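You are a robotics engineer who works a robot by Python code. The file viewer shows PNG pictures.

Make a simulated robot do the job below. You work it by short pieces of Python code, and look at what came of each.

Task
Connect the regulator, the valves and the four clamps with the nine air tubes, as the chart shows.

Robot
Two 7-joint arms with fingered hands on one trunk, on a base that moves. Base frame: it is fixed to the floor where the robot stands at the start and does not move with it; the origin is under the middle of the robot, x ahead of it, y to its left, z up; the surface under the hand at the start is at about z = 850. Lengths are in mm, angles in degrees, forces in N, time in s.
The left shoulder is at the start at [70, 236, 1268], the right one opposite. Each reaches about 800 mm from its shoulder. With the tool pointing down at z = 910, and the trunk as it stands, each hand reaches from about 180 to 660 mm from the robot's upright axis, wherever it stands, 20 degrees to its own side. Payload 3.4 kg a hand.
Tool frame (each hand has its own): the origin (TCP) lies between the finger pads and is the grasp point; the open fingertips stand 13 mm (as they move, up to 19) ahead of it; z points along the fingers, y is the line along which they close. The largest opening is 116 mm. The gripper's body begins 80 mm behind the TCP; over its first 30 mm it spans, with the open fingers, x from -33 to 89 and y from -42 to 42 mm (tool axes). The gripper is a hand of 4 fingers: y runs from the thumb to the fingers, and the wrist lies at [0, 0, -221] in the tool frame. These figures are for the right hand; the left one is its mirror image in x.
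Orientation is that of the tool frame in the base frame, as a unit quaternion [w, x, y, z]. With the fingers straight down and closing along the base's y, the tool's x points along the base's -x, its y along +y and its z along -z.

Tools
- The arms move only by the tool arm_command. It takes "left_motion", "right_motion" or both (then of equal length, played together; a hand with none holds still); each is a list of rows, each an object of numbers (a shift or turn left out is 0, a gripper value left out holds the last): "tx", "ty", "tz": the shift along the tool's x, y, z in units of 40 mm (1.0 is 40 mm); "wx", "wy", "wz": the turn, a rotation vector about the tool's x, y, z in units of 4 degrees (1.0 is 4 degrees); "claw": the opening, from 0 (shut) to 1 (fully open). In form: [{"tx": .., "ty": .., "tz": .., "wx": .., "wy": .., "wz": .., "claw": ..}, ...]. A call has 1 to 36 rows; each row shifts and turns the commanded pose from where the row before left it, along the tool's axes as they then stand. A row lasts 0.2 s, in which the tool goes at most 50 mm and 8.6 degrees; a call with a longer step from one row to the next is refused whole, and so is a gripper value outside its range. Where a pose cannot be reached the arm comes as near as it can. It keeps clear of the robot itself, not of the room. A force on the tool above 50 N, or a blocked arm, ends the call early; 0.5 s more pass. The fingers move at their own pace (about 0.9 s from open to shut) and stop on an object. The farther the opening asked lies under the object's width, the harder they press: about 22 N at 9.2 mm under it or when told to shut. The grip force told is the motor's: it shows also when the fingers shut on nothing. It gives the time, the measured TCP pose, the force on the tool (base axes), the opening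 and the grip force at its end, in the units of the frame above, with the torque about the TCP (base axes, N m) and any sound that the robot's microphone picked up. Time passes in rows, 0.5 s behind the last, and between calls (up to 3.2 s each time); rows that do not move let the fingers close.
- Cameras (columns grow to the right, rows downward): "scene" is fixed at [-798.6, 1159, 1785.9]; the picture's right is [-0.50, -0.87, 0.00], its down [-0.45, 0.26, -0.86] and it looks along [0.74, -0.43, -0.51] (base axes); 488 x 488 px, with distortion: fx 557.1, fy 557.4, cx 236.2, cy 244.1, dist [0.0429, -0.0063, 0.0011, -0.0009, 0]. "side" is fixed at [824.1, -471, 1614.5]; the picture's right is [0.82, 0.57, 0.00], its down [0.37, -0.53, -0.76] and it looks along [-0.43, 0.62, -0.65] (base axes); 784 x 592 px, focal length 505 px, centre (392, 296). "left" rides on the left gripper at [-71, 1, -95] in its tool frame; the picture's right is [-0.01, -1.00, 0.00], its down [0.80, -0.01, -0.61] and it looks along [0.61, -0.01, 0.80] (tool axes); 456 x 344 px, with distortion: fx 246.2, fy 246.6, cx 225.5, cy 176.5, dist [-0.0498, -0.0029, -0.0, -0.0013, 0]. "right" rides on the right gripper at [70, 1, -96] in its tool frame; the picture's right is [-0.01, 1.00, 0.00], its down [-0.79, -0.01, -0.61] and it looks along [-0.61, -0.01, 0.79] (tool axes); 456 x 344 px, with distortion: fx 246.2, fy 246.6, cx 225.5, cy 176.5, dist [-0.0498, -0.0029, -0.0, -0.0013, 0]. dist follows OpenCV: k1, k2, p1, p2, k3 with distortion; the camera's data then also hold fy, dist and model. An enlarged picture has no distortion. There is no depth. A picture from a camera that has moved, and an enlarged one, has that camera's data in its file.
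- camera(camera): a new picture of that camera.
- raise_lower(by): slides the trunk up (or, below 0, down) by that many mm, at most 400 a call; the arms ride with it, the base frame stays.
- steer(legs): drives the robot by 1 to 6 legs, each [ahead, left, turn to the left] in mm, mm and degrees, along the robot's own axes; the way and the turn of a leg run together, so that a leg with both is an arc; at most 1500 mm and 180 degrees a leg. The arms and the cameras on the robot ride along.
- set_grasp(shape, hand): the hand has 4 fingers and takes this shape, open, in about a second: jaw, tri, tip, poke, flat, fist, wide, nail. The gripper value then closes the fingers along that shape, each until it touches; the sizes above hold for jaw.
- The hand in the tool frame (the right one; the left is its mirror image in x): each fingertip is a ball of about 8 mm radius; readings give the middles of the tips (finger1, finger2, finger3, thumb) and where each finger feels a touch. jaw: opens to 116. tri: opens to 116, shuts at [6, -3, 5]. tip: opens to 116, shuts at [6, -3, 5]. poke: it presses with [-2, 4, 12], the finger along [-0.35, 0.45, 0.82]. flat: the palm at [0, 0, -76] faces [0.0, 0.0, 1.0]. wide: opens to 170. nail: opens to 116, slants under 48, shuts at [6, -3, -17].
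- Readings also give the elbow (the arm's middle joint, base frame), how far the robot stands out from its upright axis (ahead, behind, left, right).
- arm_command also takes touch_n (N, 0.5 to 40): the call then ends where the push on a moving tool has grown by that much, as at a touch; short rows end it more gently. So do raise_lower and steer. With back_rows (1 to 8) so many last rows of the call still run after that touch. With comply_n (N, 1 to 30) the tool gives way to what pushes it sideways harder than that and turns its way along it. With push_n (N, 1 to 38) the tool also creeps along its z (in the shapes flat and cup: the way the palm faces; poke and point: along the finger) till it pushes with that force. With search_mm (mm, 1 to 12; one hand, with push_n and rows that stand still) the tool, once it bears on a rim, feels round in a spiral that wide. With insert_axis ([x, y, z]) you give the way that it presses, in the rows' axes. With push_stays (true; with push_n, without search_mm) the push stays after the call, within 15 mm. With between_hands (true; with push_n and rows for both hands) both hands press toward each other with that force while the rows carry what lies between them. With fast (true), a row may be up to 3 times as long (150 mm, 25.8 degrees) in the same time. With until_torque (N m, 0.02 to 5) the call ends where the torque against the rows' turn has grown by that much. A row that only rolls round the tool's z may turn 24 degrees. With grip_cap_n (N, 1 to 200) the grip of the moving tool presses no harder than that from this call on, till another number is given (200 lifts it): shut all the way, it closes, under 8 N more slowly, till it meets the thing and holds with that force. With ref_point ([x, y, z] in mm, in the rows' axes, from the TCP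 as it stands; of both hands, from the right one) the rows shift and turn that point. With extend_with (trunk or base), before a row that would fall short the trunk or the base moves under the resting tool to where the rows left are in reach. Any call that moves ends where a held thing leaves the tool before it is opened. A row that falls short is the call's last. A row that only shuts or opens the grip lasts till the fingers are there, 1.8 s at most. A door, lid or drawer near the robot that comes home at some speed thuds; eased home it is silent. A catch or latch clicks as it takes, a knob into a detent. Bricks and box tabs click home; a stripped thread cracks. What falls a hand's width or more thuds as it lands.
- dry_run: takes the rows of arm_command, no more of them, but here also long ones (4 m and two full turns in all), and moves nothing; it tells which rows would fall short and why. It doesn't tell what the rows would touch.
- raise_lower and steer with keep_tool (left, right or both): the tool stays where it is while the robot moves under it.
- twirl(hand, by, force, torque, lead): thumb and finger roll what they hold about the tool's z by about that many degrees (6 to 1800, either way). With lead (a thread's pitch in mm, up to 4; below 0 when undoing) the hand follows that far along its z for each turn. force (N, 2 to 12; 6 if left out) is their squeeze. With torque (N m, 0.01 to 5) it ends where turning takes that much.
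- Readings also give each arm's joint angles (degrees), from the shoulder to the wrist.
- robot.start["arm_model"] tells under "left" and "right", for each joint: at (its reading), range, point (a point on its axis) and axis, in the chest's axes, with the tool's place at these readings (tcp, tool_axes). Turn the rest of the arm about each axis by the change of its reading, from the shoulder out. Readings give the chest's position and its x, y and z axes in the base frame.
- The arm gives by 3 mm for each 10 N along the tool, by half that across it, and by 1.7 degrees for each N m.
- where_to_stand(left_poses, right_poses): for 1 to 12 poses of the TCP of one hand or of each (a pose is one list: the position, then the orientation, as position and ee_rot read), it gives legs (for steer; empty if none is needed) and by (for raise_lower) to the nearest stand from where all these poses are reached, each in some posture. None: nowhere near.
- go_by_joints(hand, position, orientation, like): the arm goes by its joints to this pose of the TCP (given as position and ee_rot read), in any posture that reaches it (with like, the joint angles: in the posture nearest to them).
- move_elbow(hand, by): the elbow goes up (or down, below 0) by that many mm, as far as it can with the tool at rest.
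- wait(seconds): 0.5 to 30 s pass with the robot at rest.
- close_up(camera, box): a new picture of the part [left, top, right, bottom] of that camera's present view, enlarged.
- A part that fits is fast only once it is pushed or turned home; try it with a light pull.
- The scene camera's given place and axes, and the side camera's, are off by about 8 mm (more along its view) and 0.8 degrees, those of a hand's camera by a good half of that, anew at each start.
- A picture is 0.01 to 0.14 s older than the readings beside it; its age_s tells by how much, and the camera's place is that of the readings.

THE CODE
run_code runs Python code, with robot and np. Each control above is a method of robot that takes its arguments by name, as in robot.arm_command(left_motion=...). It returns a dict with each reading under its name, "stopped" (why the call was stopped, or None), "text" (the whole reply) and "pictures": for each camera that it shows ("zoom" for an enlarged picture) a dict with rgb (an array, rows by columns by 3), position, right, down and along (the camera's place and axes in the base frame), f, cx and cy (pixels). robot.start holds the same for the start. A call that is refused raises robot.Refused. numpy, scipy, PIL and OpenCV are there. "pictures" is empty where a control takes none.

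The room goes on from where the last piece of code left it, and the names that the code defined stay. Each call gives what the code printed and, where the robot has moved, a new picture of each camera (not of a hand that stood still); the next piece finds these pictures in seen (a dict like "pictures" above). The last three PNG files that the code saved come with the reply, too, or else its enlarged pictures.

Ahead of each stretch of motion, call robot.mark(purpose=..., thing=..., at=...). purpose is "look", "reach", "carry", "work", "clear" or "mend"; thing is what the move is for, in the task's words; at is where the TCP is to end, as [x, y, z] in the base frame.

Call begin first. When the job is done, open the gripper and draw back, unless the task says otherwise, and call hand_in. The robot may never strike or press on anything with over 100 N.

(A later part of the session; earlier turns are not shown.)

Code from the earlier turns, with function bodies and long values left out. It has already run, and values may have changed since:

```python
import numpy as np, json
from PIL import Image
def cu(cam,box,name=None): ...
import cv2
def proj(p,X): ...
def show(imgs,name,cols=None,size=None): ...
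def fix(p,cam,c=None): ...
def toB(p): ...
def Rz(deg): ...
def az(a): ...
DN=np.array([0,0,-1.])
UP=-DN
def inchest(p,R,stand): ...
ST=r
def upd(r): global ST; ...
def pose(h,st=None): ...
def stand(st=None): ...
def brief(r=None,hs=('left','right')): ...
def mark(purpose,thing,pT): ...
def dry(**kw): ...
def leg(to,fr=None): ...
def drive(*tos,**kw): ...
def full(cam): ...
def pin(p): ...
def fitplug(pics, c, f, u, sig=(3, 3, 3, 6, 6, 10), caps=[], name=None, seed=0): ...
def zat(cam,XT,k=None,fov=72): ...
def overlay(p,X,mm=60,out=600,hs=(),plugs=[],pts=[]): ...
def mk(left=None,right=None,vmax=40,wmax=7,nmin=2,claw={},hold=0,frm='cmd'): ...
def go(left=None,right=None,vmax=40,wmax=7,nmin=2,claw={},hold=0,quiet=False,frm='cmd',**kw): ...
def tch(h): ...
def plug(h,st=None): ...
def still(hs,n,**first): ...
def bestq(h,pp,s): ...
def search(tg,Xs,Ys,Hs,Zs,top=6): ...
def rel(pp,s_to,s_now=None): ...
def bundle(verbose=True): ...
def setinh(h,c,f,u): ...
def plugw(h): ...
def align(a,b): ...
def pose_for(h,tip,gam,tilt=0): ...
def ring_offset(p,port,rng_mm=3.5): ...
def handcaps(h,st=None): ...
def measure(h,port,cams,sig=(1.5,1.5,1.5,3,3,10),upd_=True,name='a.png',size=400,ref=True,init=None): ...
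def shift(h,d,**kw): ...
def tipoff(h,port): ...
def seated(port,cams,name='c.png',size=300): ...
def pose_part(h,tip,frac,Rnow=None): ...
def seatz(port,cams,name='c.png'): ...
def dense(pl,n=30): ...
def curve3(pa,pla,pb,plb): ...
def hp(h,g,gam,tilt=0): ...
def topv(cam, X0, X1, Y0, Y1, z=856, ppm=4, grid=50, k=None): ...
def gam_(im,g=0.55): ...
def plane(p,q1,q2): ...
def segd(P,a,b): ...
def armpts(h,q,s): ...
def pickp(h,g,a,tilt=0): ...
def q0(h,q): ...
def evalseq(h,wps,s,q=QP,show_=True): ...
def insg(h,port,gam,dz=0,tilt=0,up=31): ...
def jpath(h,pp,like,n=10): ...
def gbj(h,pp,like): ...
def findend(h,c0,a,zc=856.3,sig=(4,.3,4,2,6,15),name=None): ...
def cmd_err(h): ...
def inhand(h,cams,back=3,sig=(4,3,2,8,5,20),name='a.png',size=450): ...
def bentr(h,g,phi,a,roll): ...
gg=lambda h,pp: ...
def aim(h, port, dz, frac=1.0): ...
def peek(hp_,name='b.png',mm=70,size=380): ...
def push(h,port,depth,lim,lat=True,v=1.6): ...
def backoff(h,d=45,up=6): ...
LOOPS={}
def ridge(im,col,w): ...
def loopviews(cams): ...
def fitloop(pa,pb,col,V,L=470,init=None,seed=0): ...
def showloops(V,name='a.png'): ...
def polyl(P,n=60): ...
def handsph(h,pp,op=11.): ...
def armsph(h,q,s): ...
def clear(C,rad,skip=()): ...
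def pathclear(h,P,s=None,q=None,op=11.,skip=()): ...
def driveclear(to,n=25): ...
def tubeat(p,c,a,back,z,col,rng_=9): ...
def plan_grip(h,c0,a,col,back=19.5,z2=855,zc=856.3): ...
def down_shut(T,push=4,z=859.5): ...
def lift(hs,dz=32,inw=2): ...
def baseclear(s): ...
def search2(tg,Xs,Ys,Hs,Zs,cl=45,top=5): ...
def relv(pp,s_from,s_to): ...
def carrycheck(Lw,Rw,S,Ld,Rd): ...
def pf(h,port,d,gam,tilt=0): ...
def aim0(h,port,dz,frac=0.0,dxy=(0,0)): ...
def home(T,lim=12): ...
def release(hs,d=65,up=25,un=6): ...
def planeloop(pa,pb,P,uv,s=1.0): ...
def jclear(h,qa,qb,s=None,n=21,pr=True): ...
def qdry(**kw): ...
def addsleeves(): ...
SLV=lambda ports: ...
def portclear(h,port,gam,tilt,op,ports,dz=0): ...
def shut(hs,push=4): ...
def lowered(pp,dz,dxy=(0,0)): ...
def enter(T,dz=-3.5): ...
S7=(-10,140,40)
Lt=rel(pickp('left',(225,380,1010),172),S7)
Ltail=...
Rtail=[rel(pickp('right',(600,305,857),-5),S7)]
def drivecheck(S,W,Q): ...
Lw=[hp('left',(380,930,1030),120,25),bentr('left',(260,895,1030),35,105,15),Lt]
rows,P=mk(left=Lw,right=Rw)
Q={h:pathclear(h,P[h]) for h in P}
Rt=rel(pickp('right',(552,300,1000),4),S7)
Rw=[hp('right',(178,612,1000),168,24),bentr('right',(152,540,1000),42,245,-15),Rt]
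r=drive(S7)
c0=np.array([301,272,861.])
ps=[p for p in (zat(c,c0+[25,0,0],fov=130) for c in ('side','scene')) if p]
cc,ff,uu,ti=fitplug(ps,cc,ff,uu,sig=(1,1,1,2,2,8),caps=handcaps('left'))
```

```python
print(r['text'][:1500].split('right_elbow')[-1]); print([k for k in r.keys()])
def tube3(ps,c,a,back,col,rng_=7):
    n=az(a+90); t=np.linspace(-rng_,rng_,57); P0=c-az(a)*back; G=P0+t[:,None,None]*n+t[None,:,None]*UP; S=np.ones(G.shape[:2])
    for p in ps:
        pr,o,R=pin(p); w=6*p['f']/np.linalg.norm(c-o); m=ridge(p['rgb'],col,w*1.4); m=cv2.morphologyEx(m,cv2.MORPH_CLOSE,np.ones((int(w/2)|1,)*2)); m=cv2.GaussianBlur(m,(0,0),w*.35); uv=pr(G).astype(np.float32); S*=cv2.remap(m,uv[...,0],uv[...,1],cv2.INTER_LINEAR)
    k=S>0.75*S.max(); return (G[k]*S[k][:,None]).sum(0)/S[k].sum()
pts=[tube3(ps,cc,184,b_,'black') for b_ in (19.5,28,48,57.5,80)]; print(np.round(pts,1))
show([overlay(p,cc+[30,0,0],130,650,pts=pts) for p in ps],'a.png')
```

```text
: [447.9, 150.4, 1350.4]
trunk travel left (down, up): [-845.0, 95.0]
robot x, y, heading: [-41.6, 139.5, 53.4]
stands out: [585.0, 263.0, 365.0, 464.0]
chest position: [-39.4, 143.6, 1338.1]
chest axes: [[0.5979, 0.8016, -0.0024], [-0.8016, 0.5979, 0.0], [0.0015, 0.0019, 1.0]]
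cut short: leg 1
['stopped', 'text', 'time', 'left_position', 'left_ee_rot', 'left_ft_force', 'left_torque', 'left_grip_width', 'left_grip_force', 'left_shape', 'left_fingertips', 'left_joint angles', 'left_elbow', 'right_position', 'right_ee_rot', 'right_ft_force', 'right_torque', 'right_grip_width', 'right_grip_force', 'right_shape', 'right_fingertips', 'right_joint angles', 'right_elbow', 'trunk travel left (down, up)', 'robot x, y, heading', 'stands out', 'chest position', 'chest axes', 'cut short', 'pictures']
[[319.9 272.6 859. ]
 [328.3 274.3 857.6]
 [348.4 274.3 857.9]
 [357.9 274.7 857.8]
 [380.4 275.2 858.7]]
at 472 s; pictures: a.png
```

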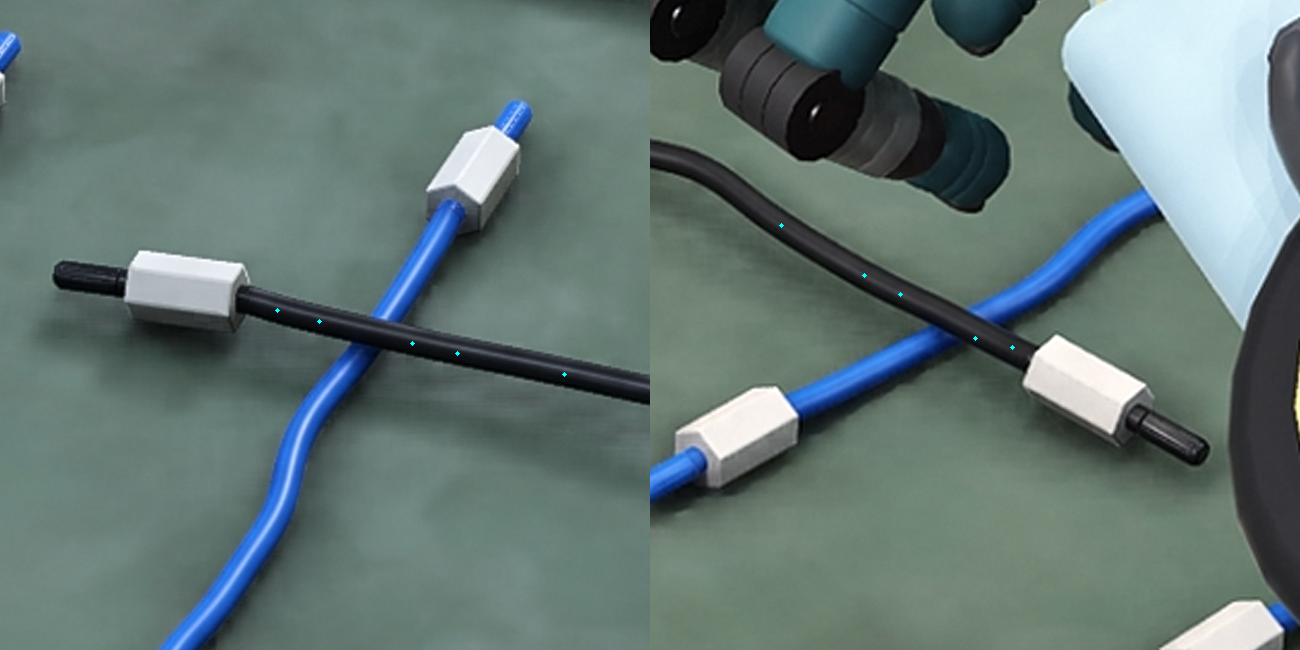

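```python
Lw=[pickp('left',(295,300,935),180),pickp('left',(320,273,886),183)]
d=dry(left=Lw)
if 'short' not in d['text']:
    r=go(left=Lw,vmax=35)
    gl,al,t1=plan_grip('left',(300.4,272.1),184,'black',z2=859.3,zc=858.8); show([t1],'a.png')
```

```text
7 rows; every row is in reach
left fingertips at the last pose, as now bent (base frame): [[283.0, 365.0, 888.0], [247.0, 354.0, 889.0], [256.0, 321.0, 889.0], [293.0, 332.0, 888.0]]
t 473.9 stand [  -9.5  145.3   40.5 1337.8] stopped: None []
  left g [320.  273.3 887. ] f [-0.999, -0.049, 0.003] u [-0.  0. -1.] F [ 0.6 -0.1 -0.1] T [-0.02  0.01  0.01] w 18.2 0.1 q [ 39. -11. -78.  65.  36. -86. 125.]
left sleeve [300.7 273.7 858.8] az -175.5 fz -0.06
  grip [320.2 275.2 858.8] [358.2 276.4 859.3] az 181.8 0.87
at 474 s; pictures: scene, left, side, a.png
```

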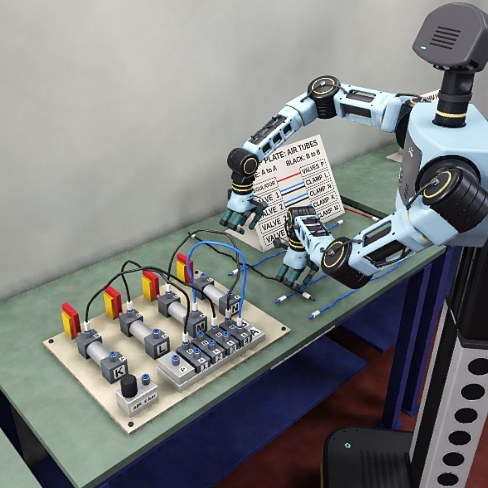

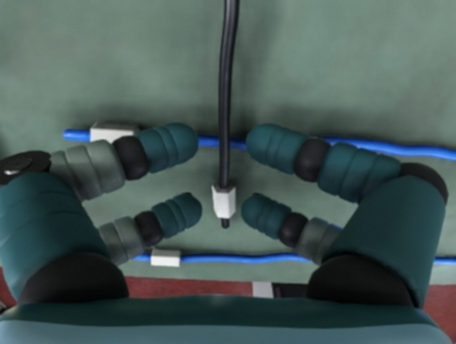

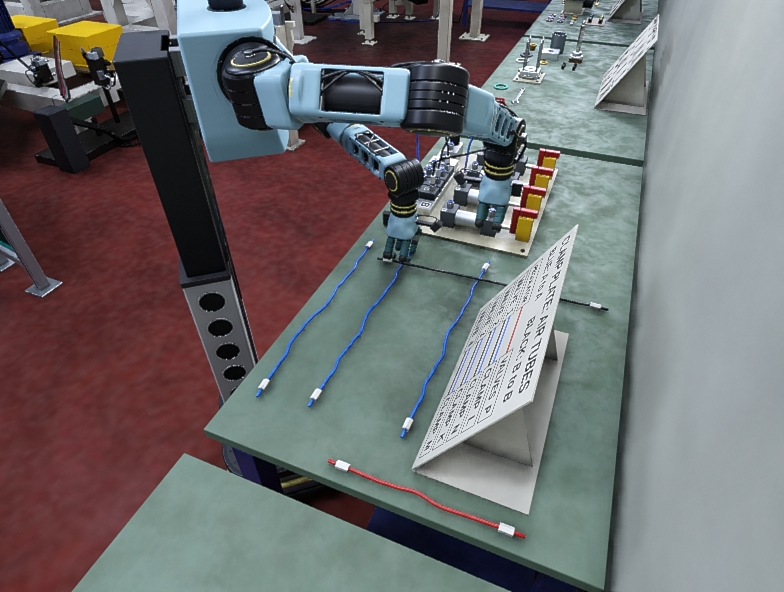

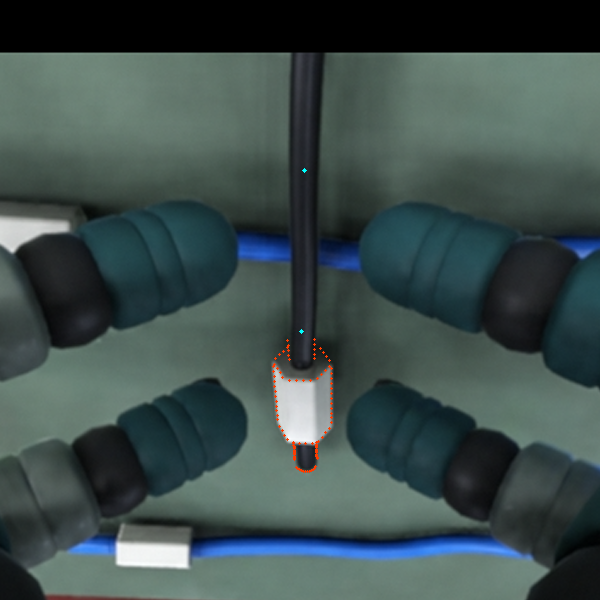

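```python
r=go(left=[pickp('left',(320.2,275,868),181.8),pickp('left',(320.2,275,859.8),181.8)],vmax=10,hold=1)
gz=plug('left')[0][2]
if abs(gz-860.3)>1.0: r=shift('left',(0,0,860.3-gz),vmax=2,hold=1)
r=upd(robot.arm_command(**still(['left'],3,claw=0.0))); brief(r,['left']); print(ST['left_fingertips'])
r=lift(['left'],26)
full('side');full('scene'); t=inhand('left',('left','side','scene'),back=19,sig=(2,2,1.5,5,5,20),size=400); print(ST['left_fingertips'])
```

```text
t 475.2 stand [  -9.5  145.3   40.5 1338.2] stopped: None []
  left g [321.  274.4 859.8] f [-0.999, -0.033, -0.002] u [ 0. -0. -1.] F [ 1.   0.3 -1.1] T [-0.01 -0.02 -0.01] w 18.2 0.0 q [ 39. -12. -81.  59.  37. -80. 123.]
t 476.9 stand [  -9.5  145.3   40.5 1338.2] stopped: None []
  left g [320.8 274.3 859.6] f [-0.999, -0.033, -0.002] u [ 0. -0. -1.] F [-0.2 -0.2  0.7] T [ 0.01 -0.02 -0.01] w 0.0 21.9 q [ 39. -12. -81.  59.  37. -80. 123.]
[[-19.1, 9.0, -16.5], [19.6, 10.0, -16.4], [19.8, -8.2, -17.0], [-19.3, -7.5, -16.0]]
t 478.4 stand [  -9.5  145.3   40.5 1338.2] stopped: None []
  left g [322.8 275.7 883.9] f [-0.999, -0.033, -0.002] u [ 0. -0. -1.] F [-0.1 -0.1 -0.3] T [ 0.03 -0.02  0.  ] w 0.0 22.2 q [ 40. -11. -79.  64.  37. -85. 124.]
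left in hand [array([ 39.92,  -0.8 , -15.27]), array([ 0.99, -0.06,  0.09])]
[[-19.1, 9.0, -16.5], [19.6, 10.0, -16.4], [19.8, -8.2, -17.0], [-19.3, -7.5, -16.0]]
at 479 s; pictures: scene, left, side, a.png
```

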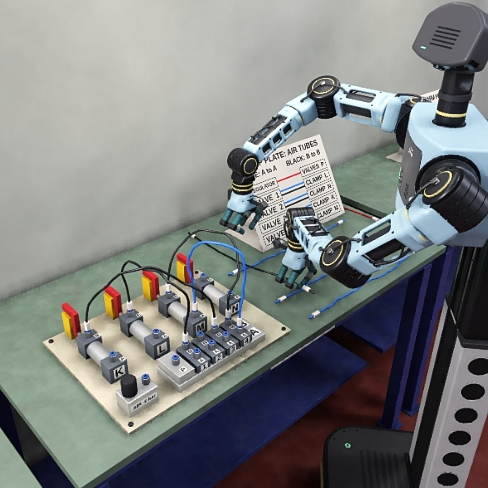

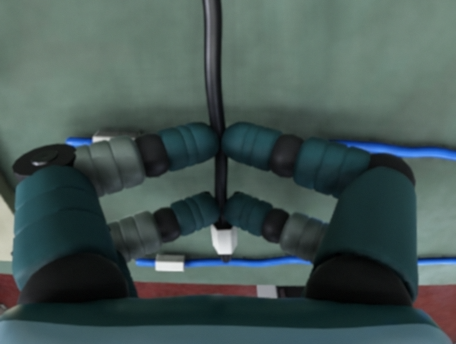

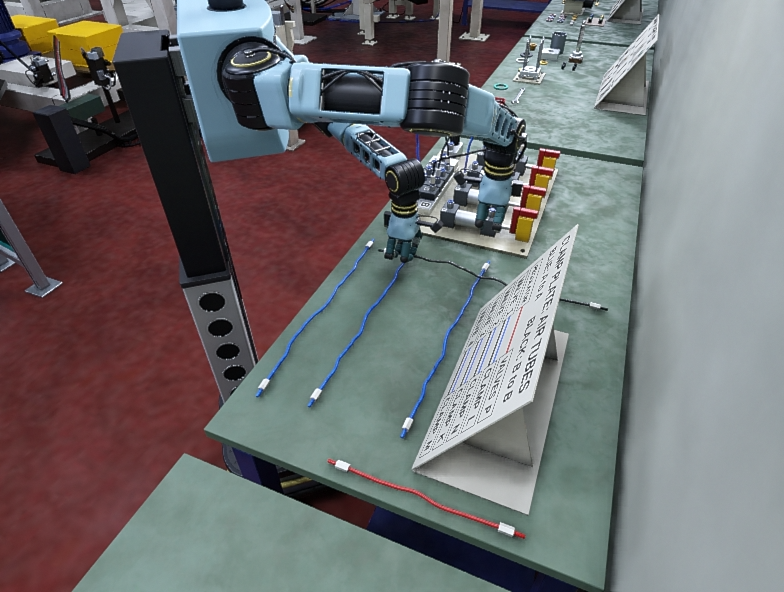

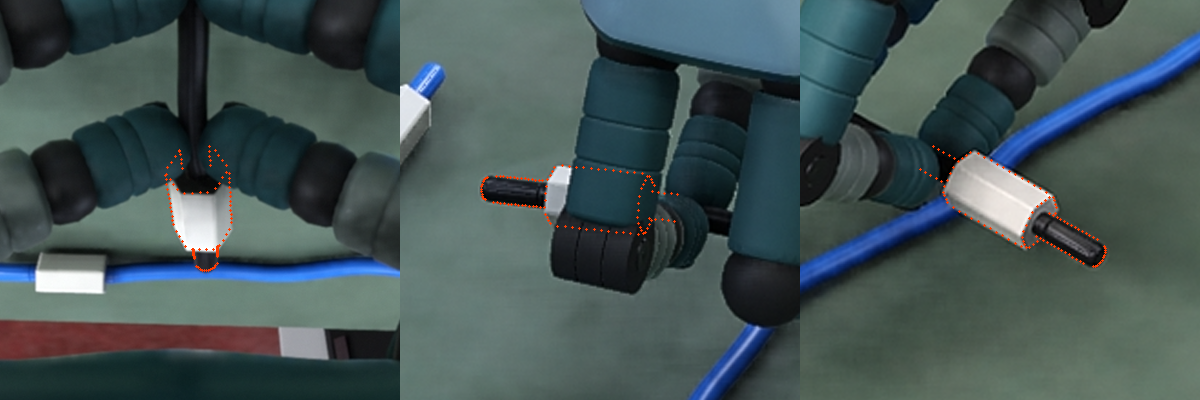

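```python
Lw=[pickp('left',(280,295,930),178),pickp('left',(183,378,958),168)]; Rw=[pickp('right',(575,308,965),0),pickp('right',(598,300,915),-4)]
d=dry(left=Lw,right=Rw); rows,P=mk(left=Lw,right=Rw); pathclear('left',P['left'])
if 'short' not in d['text']:
    mark('carry','black air tube (draw its far end into reach)',Lw[-1][0])
    r=go(left=Lw,right=Rw,vmax=18); full('right'); full('scene')
    show([topv('right',480,720,220,380,ppm=3,grid=20),topv('scene',480,720,220,380,ppm=3,grid=20)],'a.png')
```

```text
7 rows; every row is in reach
left fingertips at the last pose, as now bent (base frame): [[132.0, 419.0, 960.0], [94.0, 419.0, 960.0], [94.0, 401.0, 959.0], [132.0, 402.0, 959.0]]
right fingertips at the last pose, as now bent (base frame): [[475.0, 440.0, 916.0], [512.0, 446.0, 917.0], [518.0, 406.0, 916.0], [481.0, 400.0, 917.0]]
left hand (118, 'B4MB', [329.0, 518.0, 1008.0], 14, 7) arm (147, 'A4MA', [274.0, 550.0, 1097.0], 10, 4) q [ 44.  27. -80. 115.  48. -95. 120.]
t 485.4 stand [  -9.5  145.3   40.5 1337.6] stopped: None []
  left g [183.1 378.4 957. ] f [-0.979, 0.206, -0.004] u [ 0. -0. -1.] F [0.5 0.5 0.1] T [ 0.    0.   -0.01] w 0.0 11.7 q [ 40.  27. -77. 117.  45. -97. 119.]
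  right g [596.2 300.2 914. ] f [0.998, -0.069, -0.006] u [-0.01 -0.   -1.  ] F [ 0.1 -0.4 -0.3] T [-0.01 -0.02  0.  ] w 23.9 0.0 q [  82.   32. -121.   62.  101.  -56.  -17.]
at 486 s; pictures: scene, right, left, side, a.png
```

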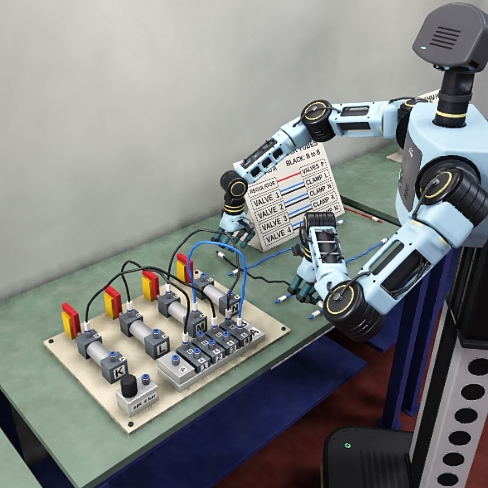

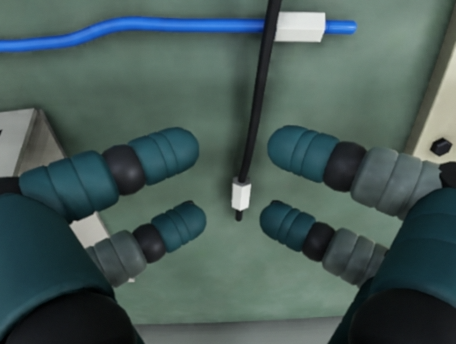

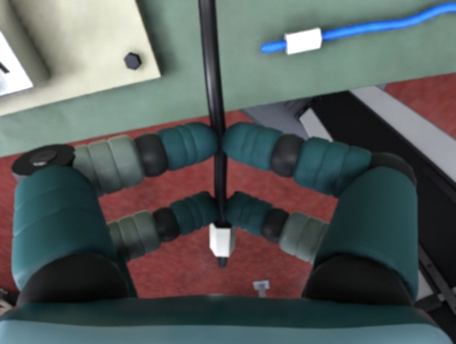

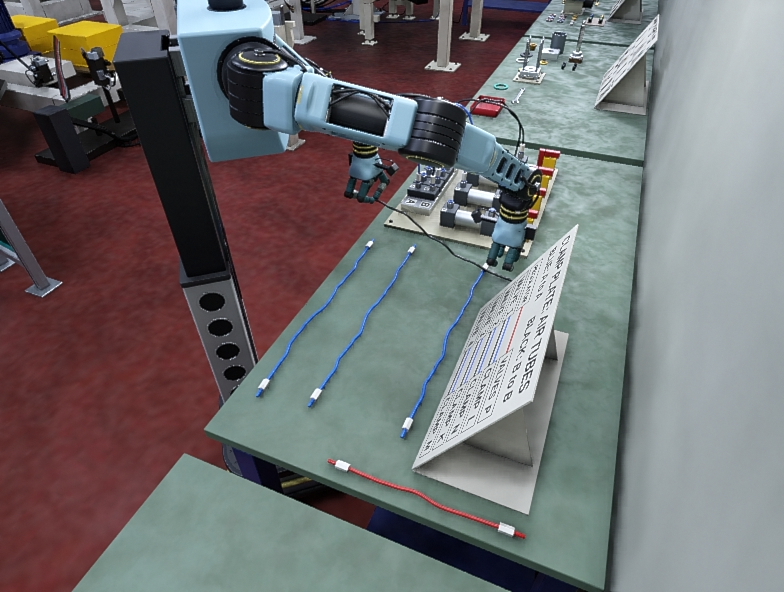

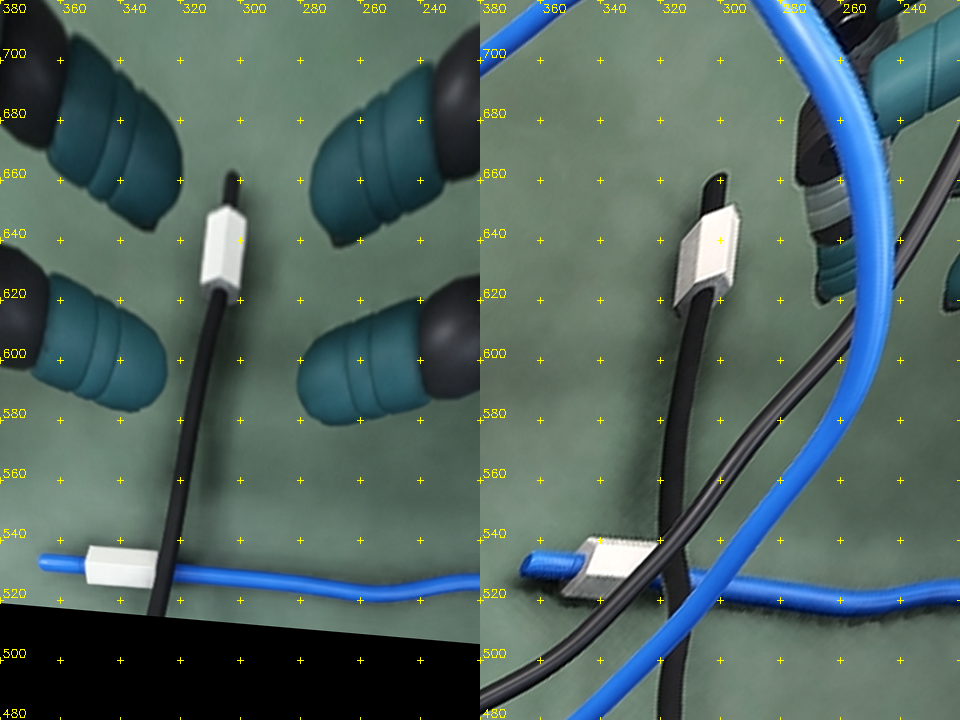

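```python
gr,ar,t2=plan_grip('right',(633,305),-8,'black',z2=856.5)
cc=gr+az(ar)*19.5; ps=[zat('right',gr,fov=130),zat('scene',gr,fov=130)]; pts=[tube3(ps,cc,ar,b_,'black') for b_ in (22,38,57.5,80)]; print(np.round(pts,1))
show([t2,overlay(ps[1],gr-az(ar)*15,130,600,pts=pts)],'a.png')
print(qdry(right=[pickp('right',(gr[0],gr[1],868),ar),pickp('right',(gr[0],gr[1],852),ar)]))
```

```text
right sleeve [633.5 305.8 856.3] az -6.6 fz 0.01
  grip [614.1 308.  856.3] [576.8 316.7 856.5] az 346.9 0.95
[[611.3 307.2 853.9]
 [595.8 311.  855.9]
 [577.  316.2 857.9]
 [554.7 319.6 859.3]]
ok
at 492 s; pictures: scene, side, a.png
```

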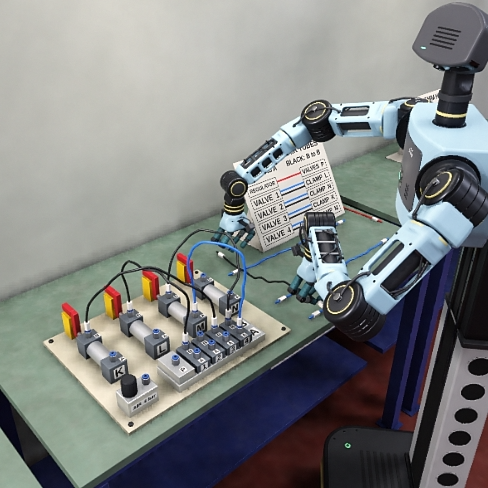

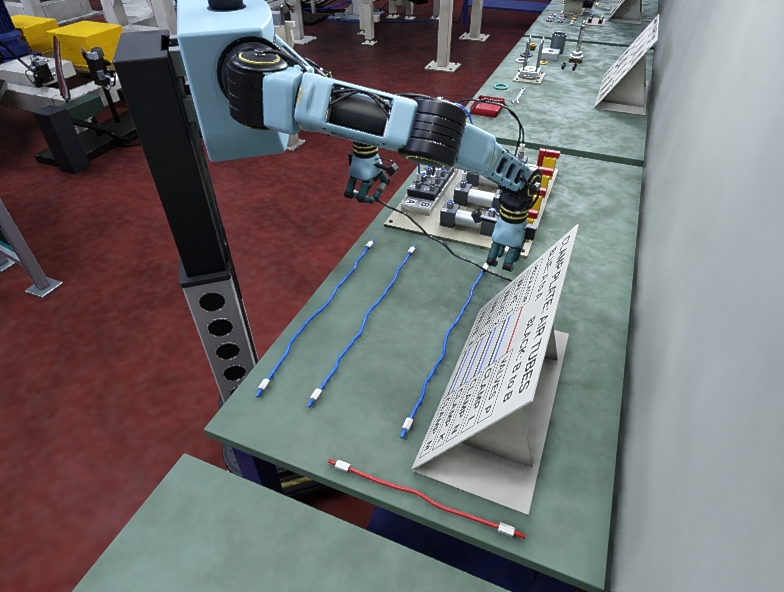

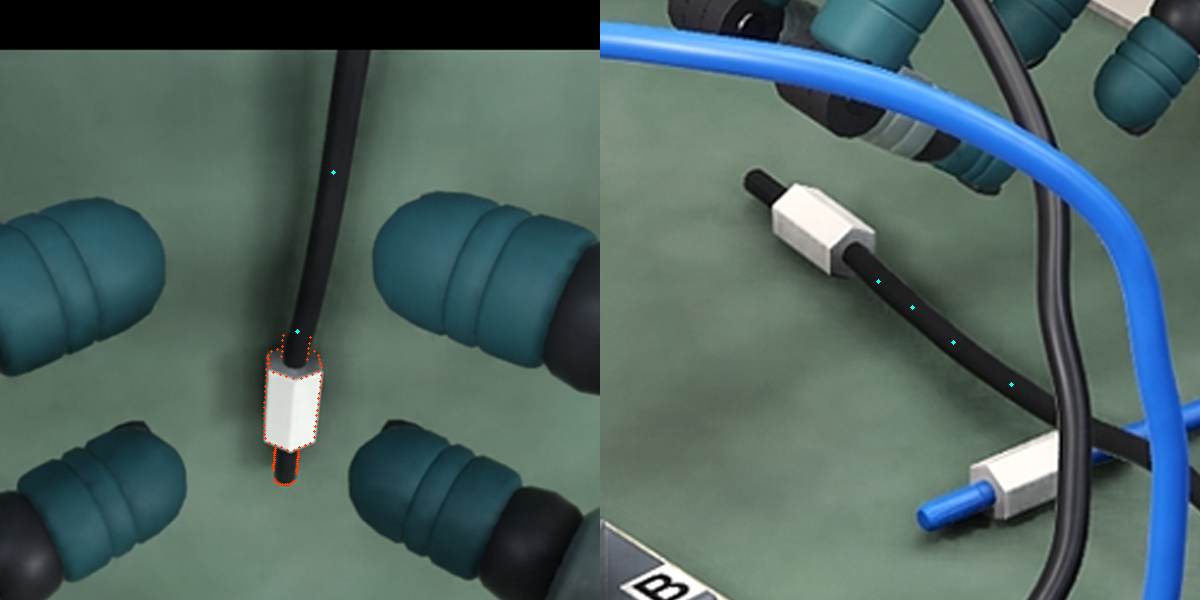

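```python
mark('reach','black air tube (far end)',pickp('right',gr,ar)[0])
r=down_shut({'right':(gr+[0.5,0.3,0],ar)},push=3.5); r=lift(['right'],28)
full('side');full('scene'); t=inhand('right',('right','side','scene'),back=19,sig=(2,2,1.5,5,5,20),size=400); print(ST['right_fingertips'])
```

```text
t 496.2 stand [  -9.5  145.3   40.5 1337.5] stopped: None ['right_touch: [-, [-19.5, 4.2, -11.1], -, [20.8, -5.4, -7.4]]']
  right g [615.5 309.8 857.3] f [0.975, -0.223, -0.0] u [-0. -0. -1.] F [ 0.2 -0.3  2.4] T [ 0.01  0.02 -0.03] w 1.2 22.0 q [  69.   19. -115.   34.  106.  -56.  -22.]
t 498.2 stand [  -9.5  145.3   40.5 1337.6] stopped: None []
  right g [612.7 309.6 885.5] f [0.974, -0.225, 0.0] u [-0. -0. -1.] F [ 0.3 -0.1 -0.9] T [0.01 0.03 0.  ] w 0.4 15.9 q [  74.   24. -116.   46.  103.  -56.  -16.]
right in hand [array([-36.6 ,  -1.95, -13.86]), array([-0.88, -0.09,  0.47])]
[[19.6, 8.8, -16.6], [-18.9, 9.1, -16.3], [-19.2, -8.1, -16.5], [18.5, -9.4, -16.8]]
at 498 s; pictures: scene, right, side, a.png
```

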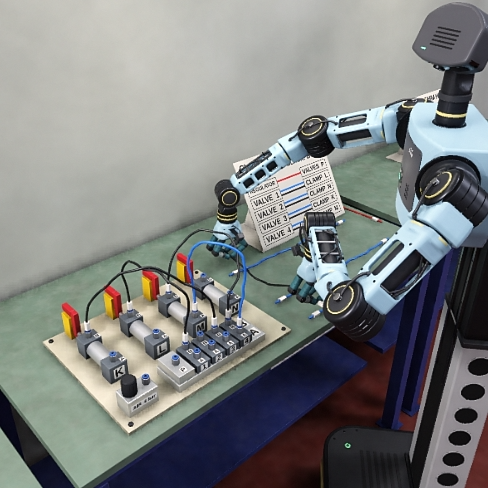

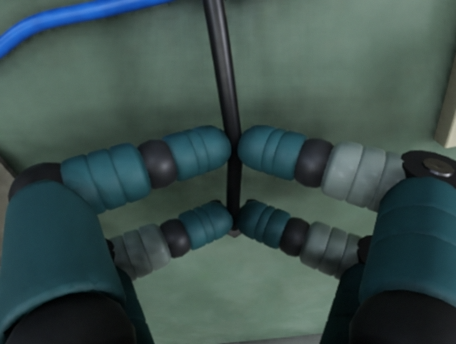

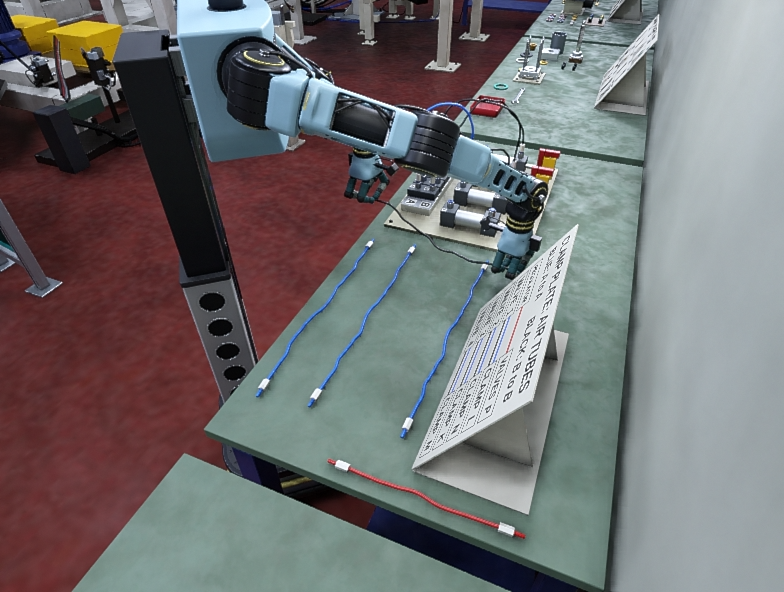

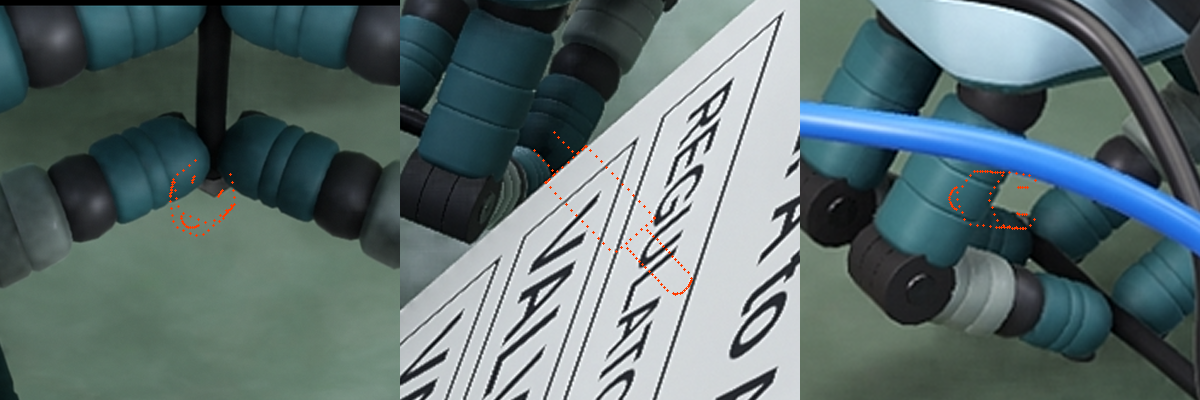

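```python
sa_=cu('scene',[55,215,265,425]); Image.fromarray(sa_['rgb']).resize((976,976),Image.LANCZOS).save('b.png')
Ps_=fix(sa_,'scene'); im=np.array(Image.open('b.png'))
for c in LOOPS.values():
    for u,v in proj(Ps_,toB(c))*2: cv2.circle(im,(int(u),int(v)),1,(255,255,0),-1)
Image.fromarray(im).save('b.png')
```

```text
at 502 s; pictures: b.png
```

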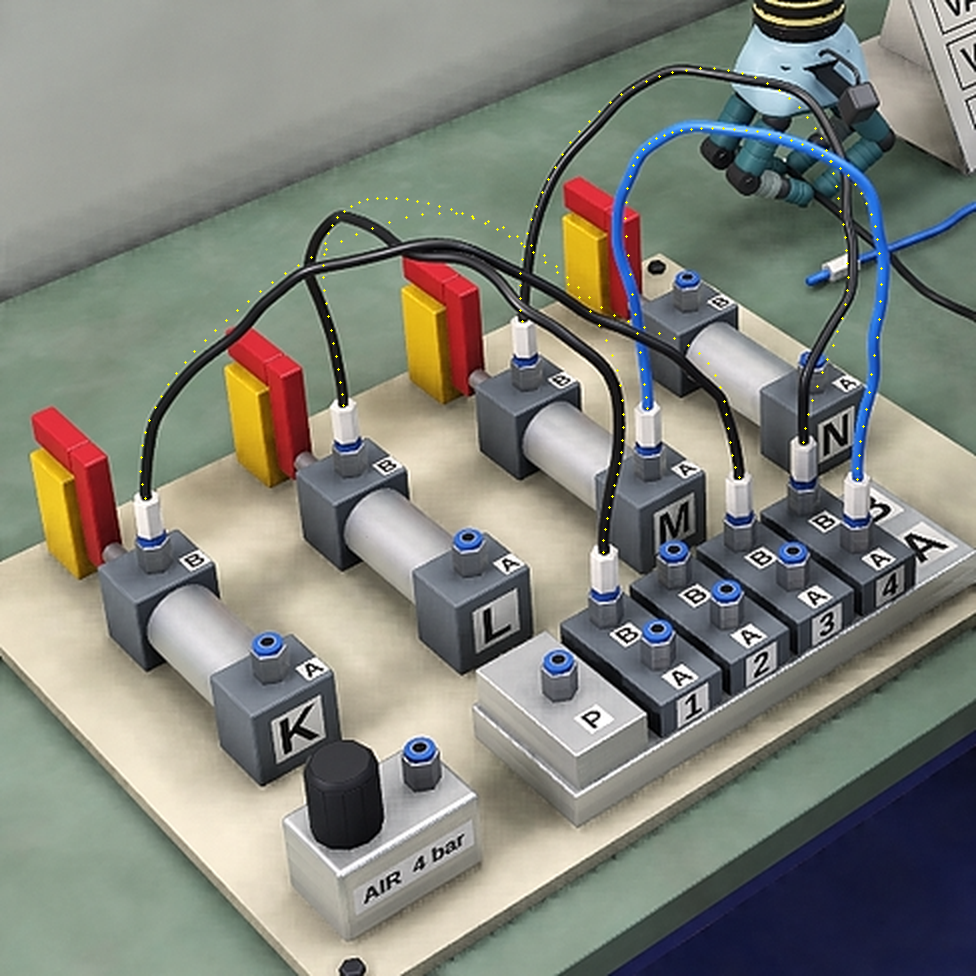

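```python
full('right');full('left');full('side');full('scene'); g,f,u=plug('right'); X=g+f*10+u*10
ps=[zat(c,X,fov=100) for c in ('right','scene','side','left')]; show([gam_(overlay(p,X,100,520),.7) for p in ps if p],'a.png')
```

```text
at 505 s; pictures: a.png
```

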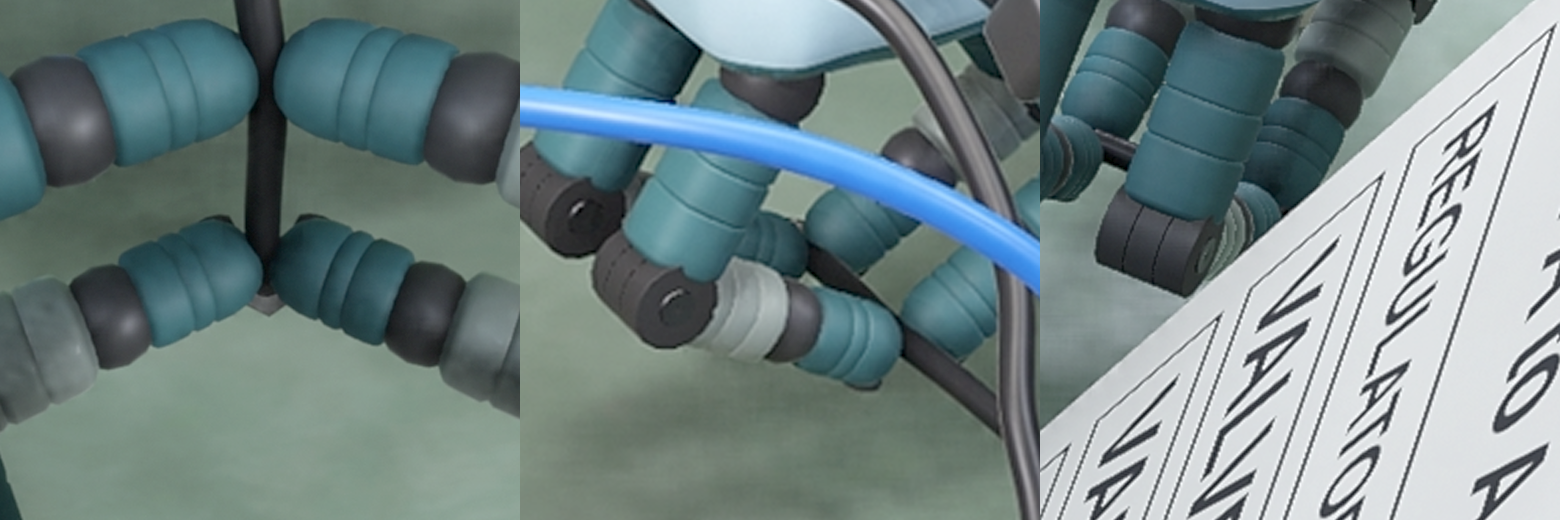

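```python
mark('mend','black air tube (grip its far end anew)',pickp('right',gr,ar)[0])
r=go(right=[pickp('right',(606,310.5,870),ar),pickp('right',(602,311.5,858.2),ar)],vmax=6,touch_n=4)
full('right'); g,f,u=plug('right'); t0=overlay(zat('right',g+f*10,fov=100),g+f*10,100,600)
r=upd(robot.arm_command(**still(['right'],2,claw=0.16))); brief(r,['right'])
gr,ar,t2=plan_grip('right',g+f*18.5,-8,'black',z2=857,back=21); full('scene')
show([t0,t2,overlay(zat('scene',gr,fov=120),gr,120,600)],'a.png')
```

```text
t 507.3 stand [  -9.5  145.3   40.5 1337.6] stopped: None []
  right g [602.5 311.3 857.5] f [0.975, -0.223, -0.0] u [-0.   -0.01 -1.  ] F [-0.2 -0.4  0.3] T [-0.01  0.01 -0.01] w 0.3 10.5 q [  70.   22. -116.   41.  103.  -55.  -17.]
t 509.1 stand [  -9.5  145.3   40.5 1337.6] stopped: None []
  right g [602.5 311.3 857.2] f [0.975, -0.223, -0.0] u [-0.   -0.01 -1.  ] F [0.1 0.1 0.3] T [ 0.01 -0.01 -0.01] w 17.7 0.1 q [  70.   22. -116.   41.  103.  -55.  -17.]
right sleeve [621.4 312.4 856.3] az -7.0 fz 0.02
  grip [600.6 315.  856.3] [564.1 329.3 857. ] az 338.7 0.7
at 511 s; pictures: scene, right, side, a.png
```

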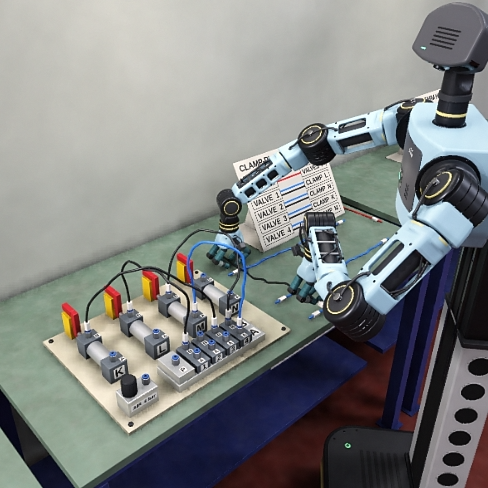

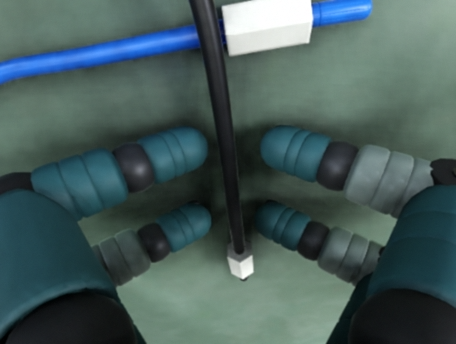

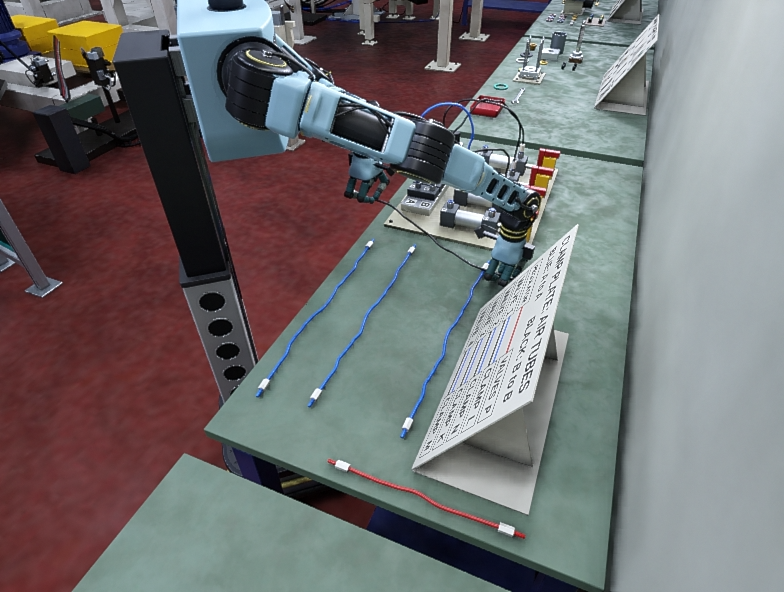

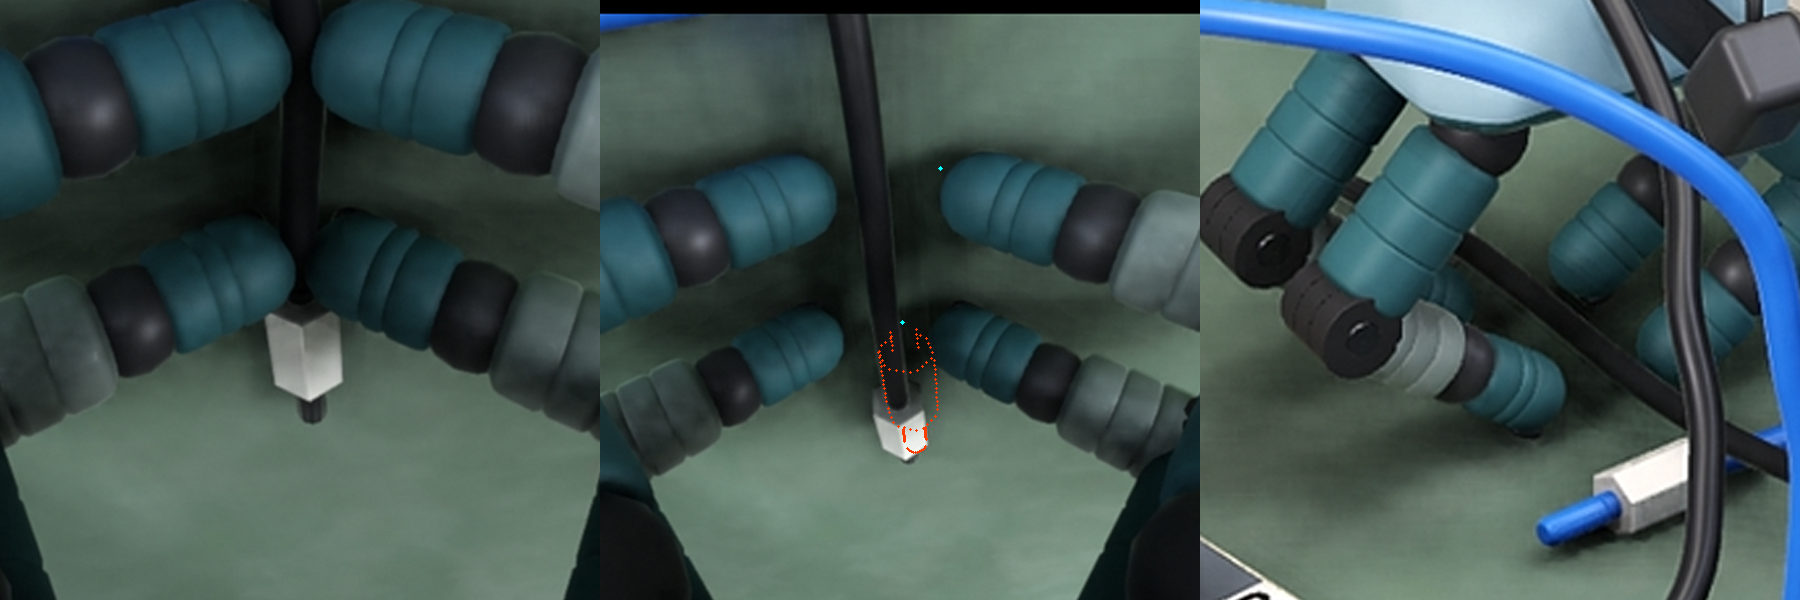

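```python
g,f,u=plug('right'); full('side'); full('left'); ps=[zat('right',g,fov=120),zat('scene',g,fov=120),zat('side',g,fov=120)]
caps=handcaps('right'); best=[]
for z0,pit in ((860,12),(862,18),(864,24)):
    f0=az(-8)*np.cos(np.radians(pit))+DN*np.sin(np.radians(pit))
    cc,ff,uu,ti=fitplug(ps[:1],np.array([621.5,311.5,z0]),f0,UP,sig=(2,2,2,5,4,20),caps=caps); print(cc.round(1),ff.round(2),(cc+ff*27.5).round(1)); best.append((cc,ff,uu))
pts=[tube3(ps[:2],np.array([621.5,311.5,862]),-16,b_,'black',9) for b_ in (22,32,42,52,62,80)]; print(np.round(pts,1))
show([overlay(ps[0],g,110,600,plugs=[best[1]],pts=pts),overlay(ps[1],g,110,600,plugs=[best[1]],pts=pts),overlay(ps[2],g,110,600,plugs=[best[1]],pts=pts)],'a.png')
```

```text
[624.4 308.9 863.2] [ 0.96 -0.12 -0.23] [650.9 305.5 856.7]
[623.9 309.  863.5] [ 0.96 -0.12 -0.24] [650.4 305.6 857. ]
[622.9 309.3 864.3] [ 0.96 -0.13 -0.25] [649.3 305.6 857.6]
[[602.5 325.1 869.2]
 [592.9 327.9 861.6]
 [583.4 331.  870.5]
 [573.2 331.6 869. ]
 [562.7 331.2 855.5]
 [542.1 324.9 867.2]]
at 514 s; pictures: a.png
```

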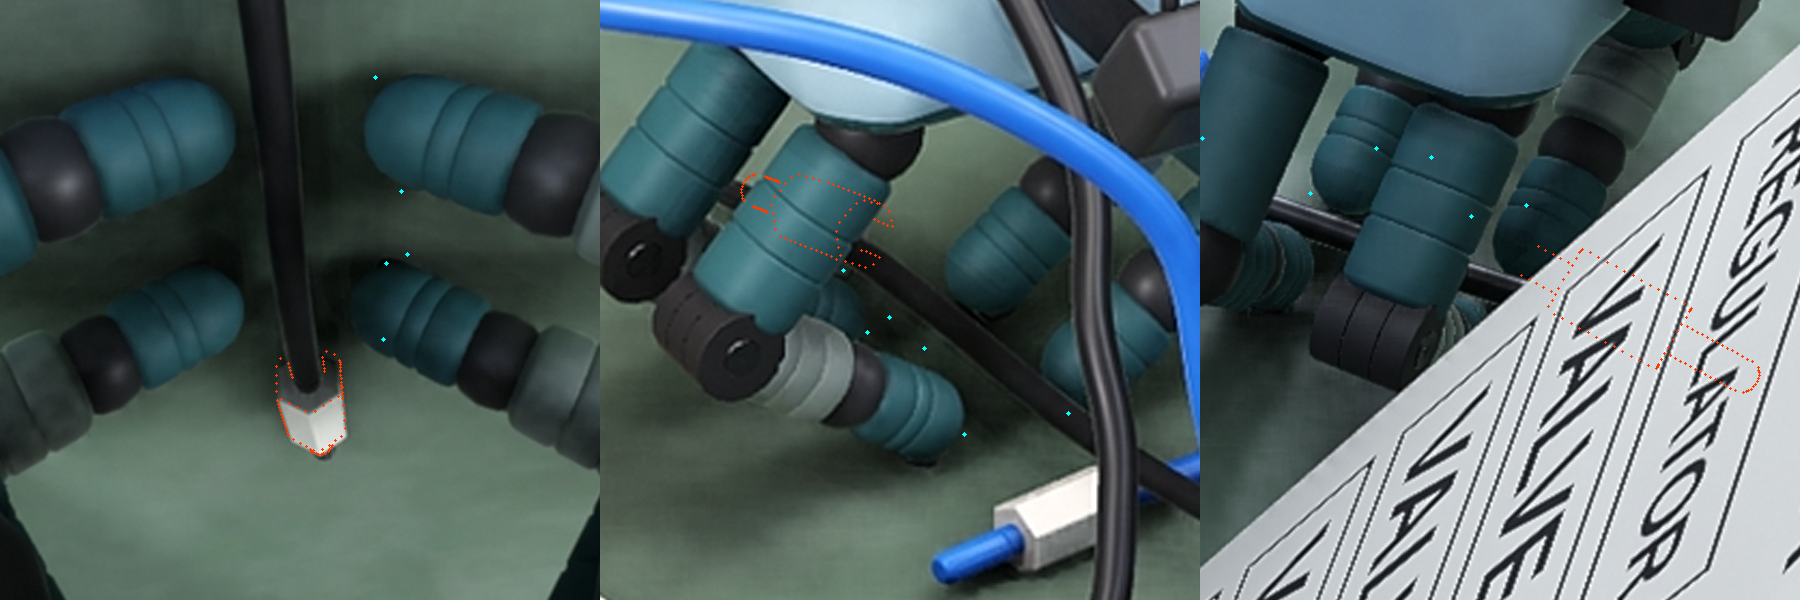

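```python
def ov2(p,X,mm,out,uv):
    pr,o,R=pin(p); m=pr(X); s=out/(mm*p['f']/((X-o)@R[2])); return [tuple(m+(np.array(q,float)-out/2)/s) for q in uv]
hl=ov2(ps[0],g,110,600,[(264,0),(272,100),(283,200),(295,300),(307,380)])
print(curve3(fix(ps[2],'side'),ov2(ps[2],g,110,600,[(85,212),(140,232),(280,274),(320,287)]),fix(ps[0],'right'),hl))
print(curve3(fix(ps[1],'scene'),ov2(ps[1],g,110,600,[(265,256),(310,290),(360,328),(410,367),(460,408)]),fix(ps[0],'right'),hl))
```

```text
[[[561.0, 317.0, 861.0]], [[571.0, 315.0, 861.0]], [[598.0, 311.0, 862.0]], [[606.0, 310.0, 862.0]]]
[[[615.0, 309.0, 860.0]], [[600.0, 311.0, 860.0]], [[584.0, 313.0, 861.0]], [[568.0, 316.0, 861.0]], [[551.0, 318.0, 861.0]]]
at 514 s; pictures: none, as the robot has not moved
```

```python
r=go(right=[pickp('right',(600.5,311,862.3),-8.5)],vmax=3,hold=2)
gz=plug('right')[0][2]
if abs(gz-862)>1.0: r=shift('right',(0,0,862-gz),vmax=2,hold=1)
r=upd(robot.arm_command(**still(['right'],3,claw=0.0))); brief(r,['right']); print(ST['right_fingertips'])
r=go(right=[pickp('right',(596,312,885),-8.5),pickp('right',(575,320,925),-9)],vmax=14)
full('side');full('scene'); t=inhand('right',('right','side','scene'),back=21,sig=(2,2,1.5,7,5,20),size=450); print(ST['right_fingertips'])
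```

```text
t 518.5 stand [  -9.5  145.3   40.5 1337.6] stopped: None []
  right g [601.1 310.6 860.8] f [0.989, -0.149, 0.002] u [ 0. -0. -1.] F [ 0.5 -0.7  0. ] T [ 0.03  0.05 -0.02] w 17.7 0.1 q [  71.   24. -116.   45.  101.  -54.  -19.]
t 519.3 stand [  -9.5  145.3   40.5 1337.6] stopped: None []
  right g [600.1 311.  862.3] f [0.989, -0.147, -0.004] u [-0.  0. -1.] F [ 0.4 -0.2 -0.3] T [ 0.03 -0.01  0.  ] w 17.7 0.0 q [  71.   24. -116.   45.  101.  -54.  -19.]
t 521.2 stand [  -9.5  145.3   40.5 1337.6] stopped: None []
  right g [600.1 311.1 862.2] f [0.989, -0.147, -0.004] u [-0.  0. -1.] F [ 0.   0.2 -0.1] T [ 0.01 -0.01  0.02] w 0.2 21.4 q [  71.   24. -116.   45.  101.  -54.  -19.]
[[18.3, 9.9, -16.7], [-19.6, 7.0, -17.2], [-18.5, -7.2, -17.2], [18.9, -7.0, -16.4]]
t 523.0 stand [  -9.5  145.3   40.5 1338.1] stopped: None []
  right g [575.  318.8 925. ] f [0.988, -0.157, 0.002] u [ 0.  0. -1.] F [ 0.2 -0.7 -0.3] T [-0.03 -0.01  0.01] w 0.2 22.1 q [  82.   31. -119.   66.   97.  -57.   -6.]
right in hand [array([-42.28,   0.99, -13.64]), array([-0.96, -0.11, -0.24])]
[[18.3, 9.9, -16.7], [-19.6, 7.0, -17.2], [-18.5, -7.2, -17.2], [18.9, -7.0, -16.4]]
at 523 s; pictures: scene, right, side, a.png
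```

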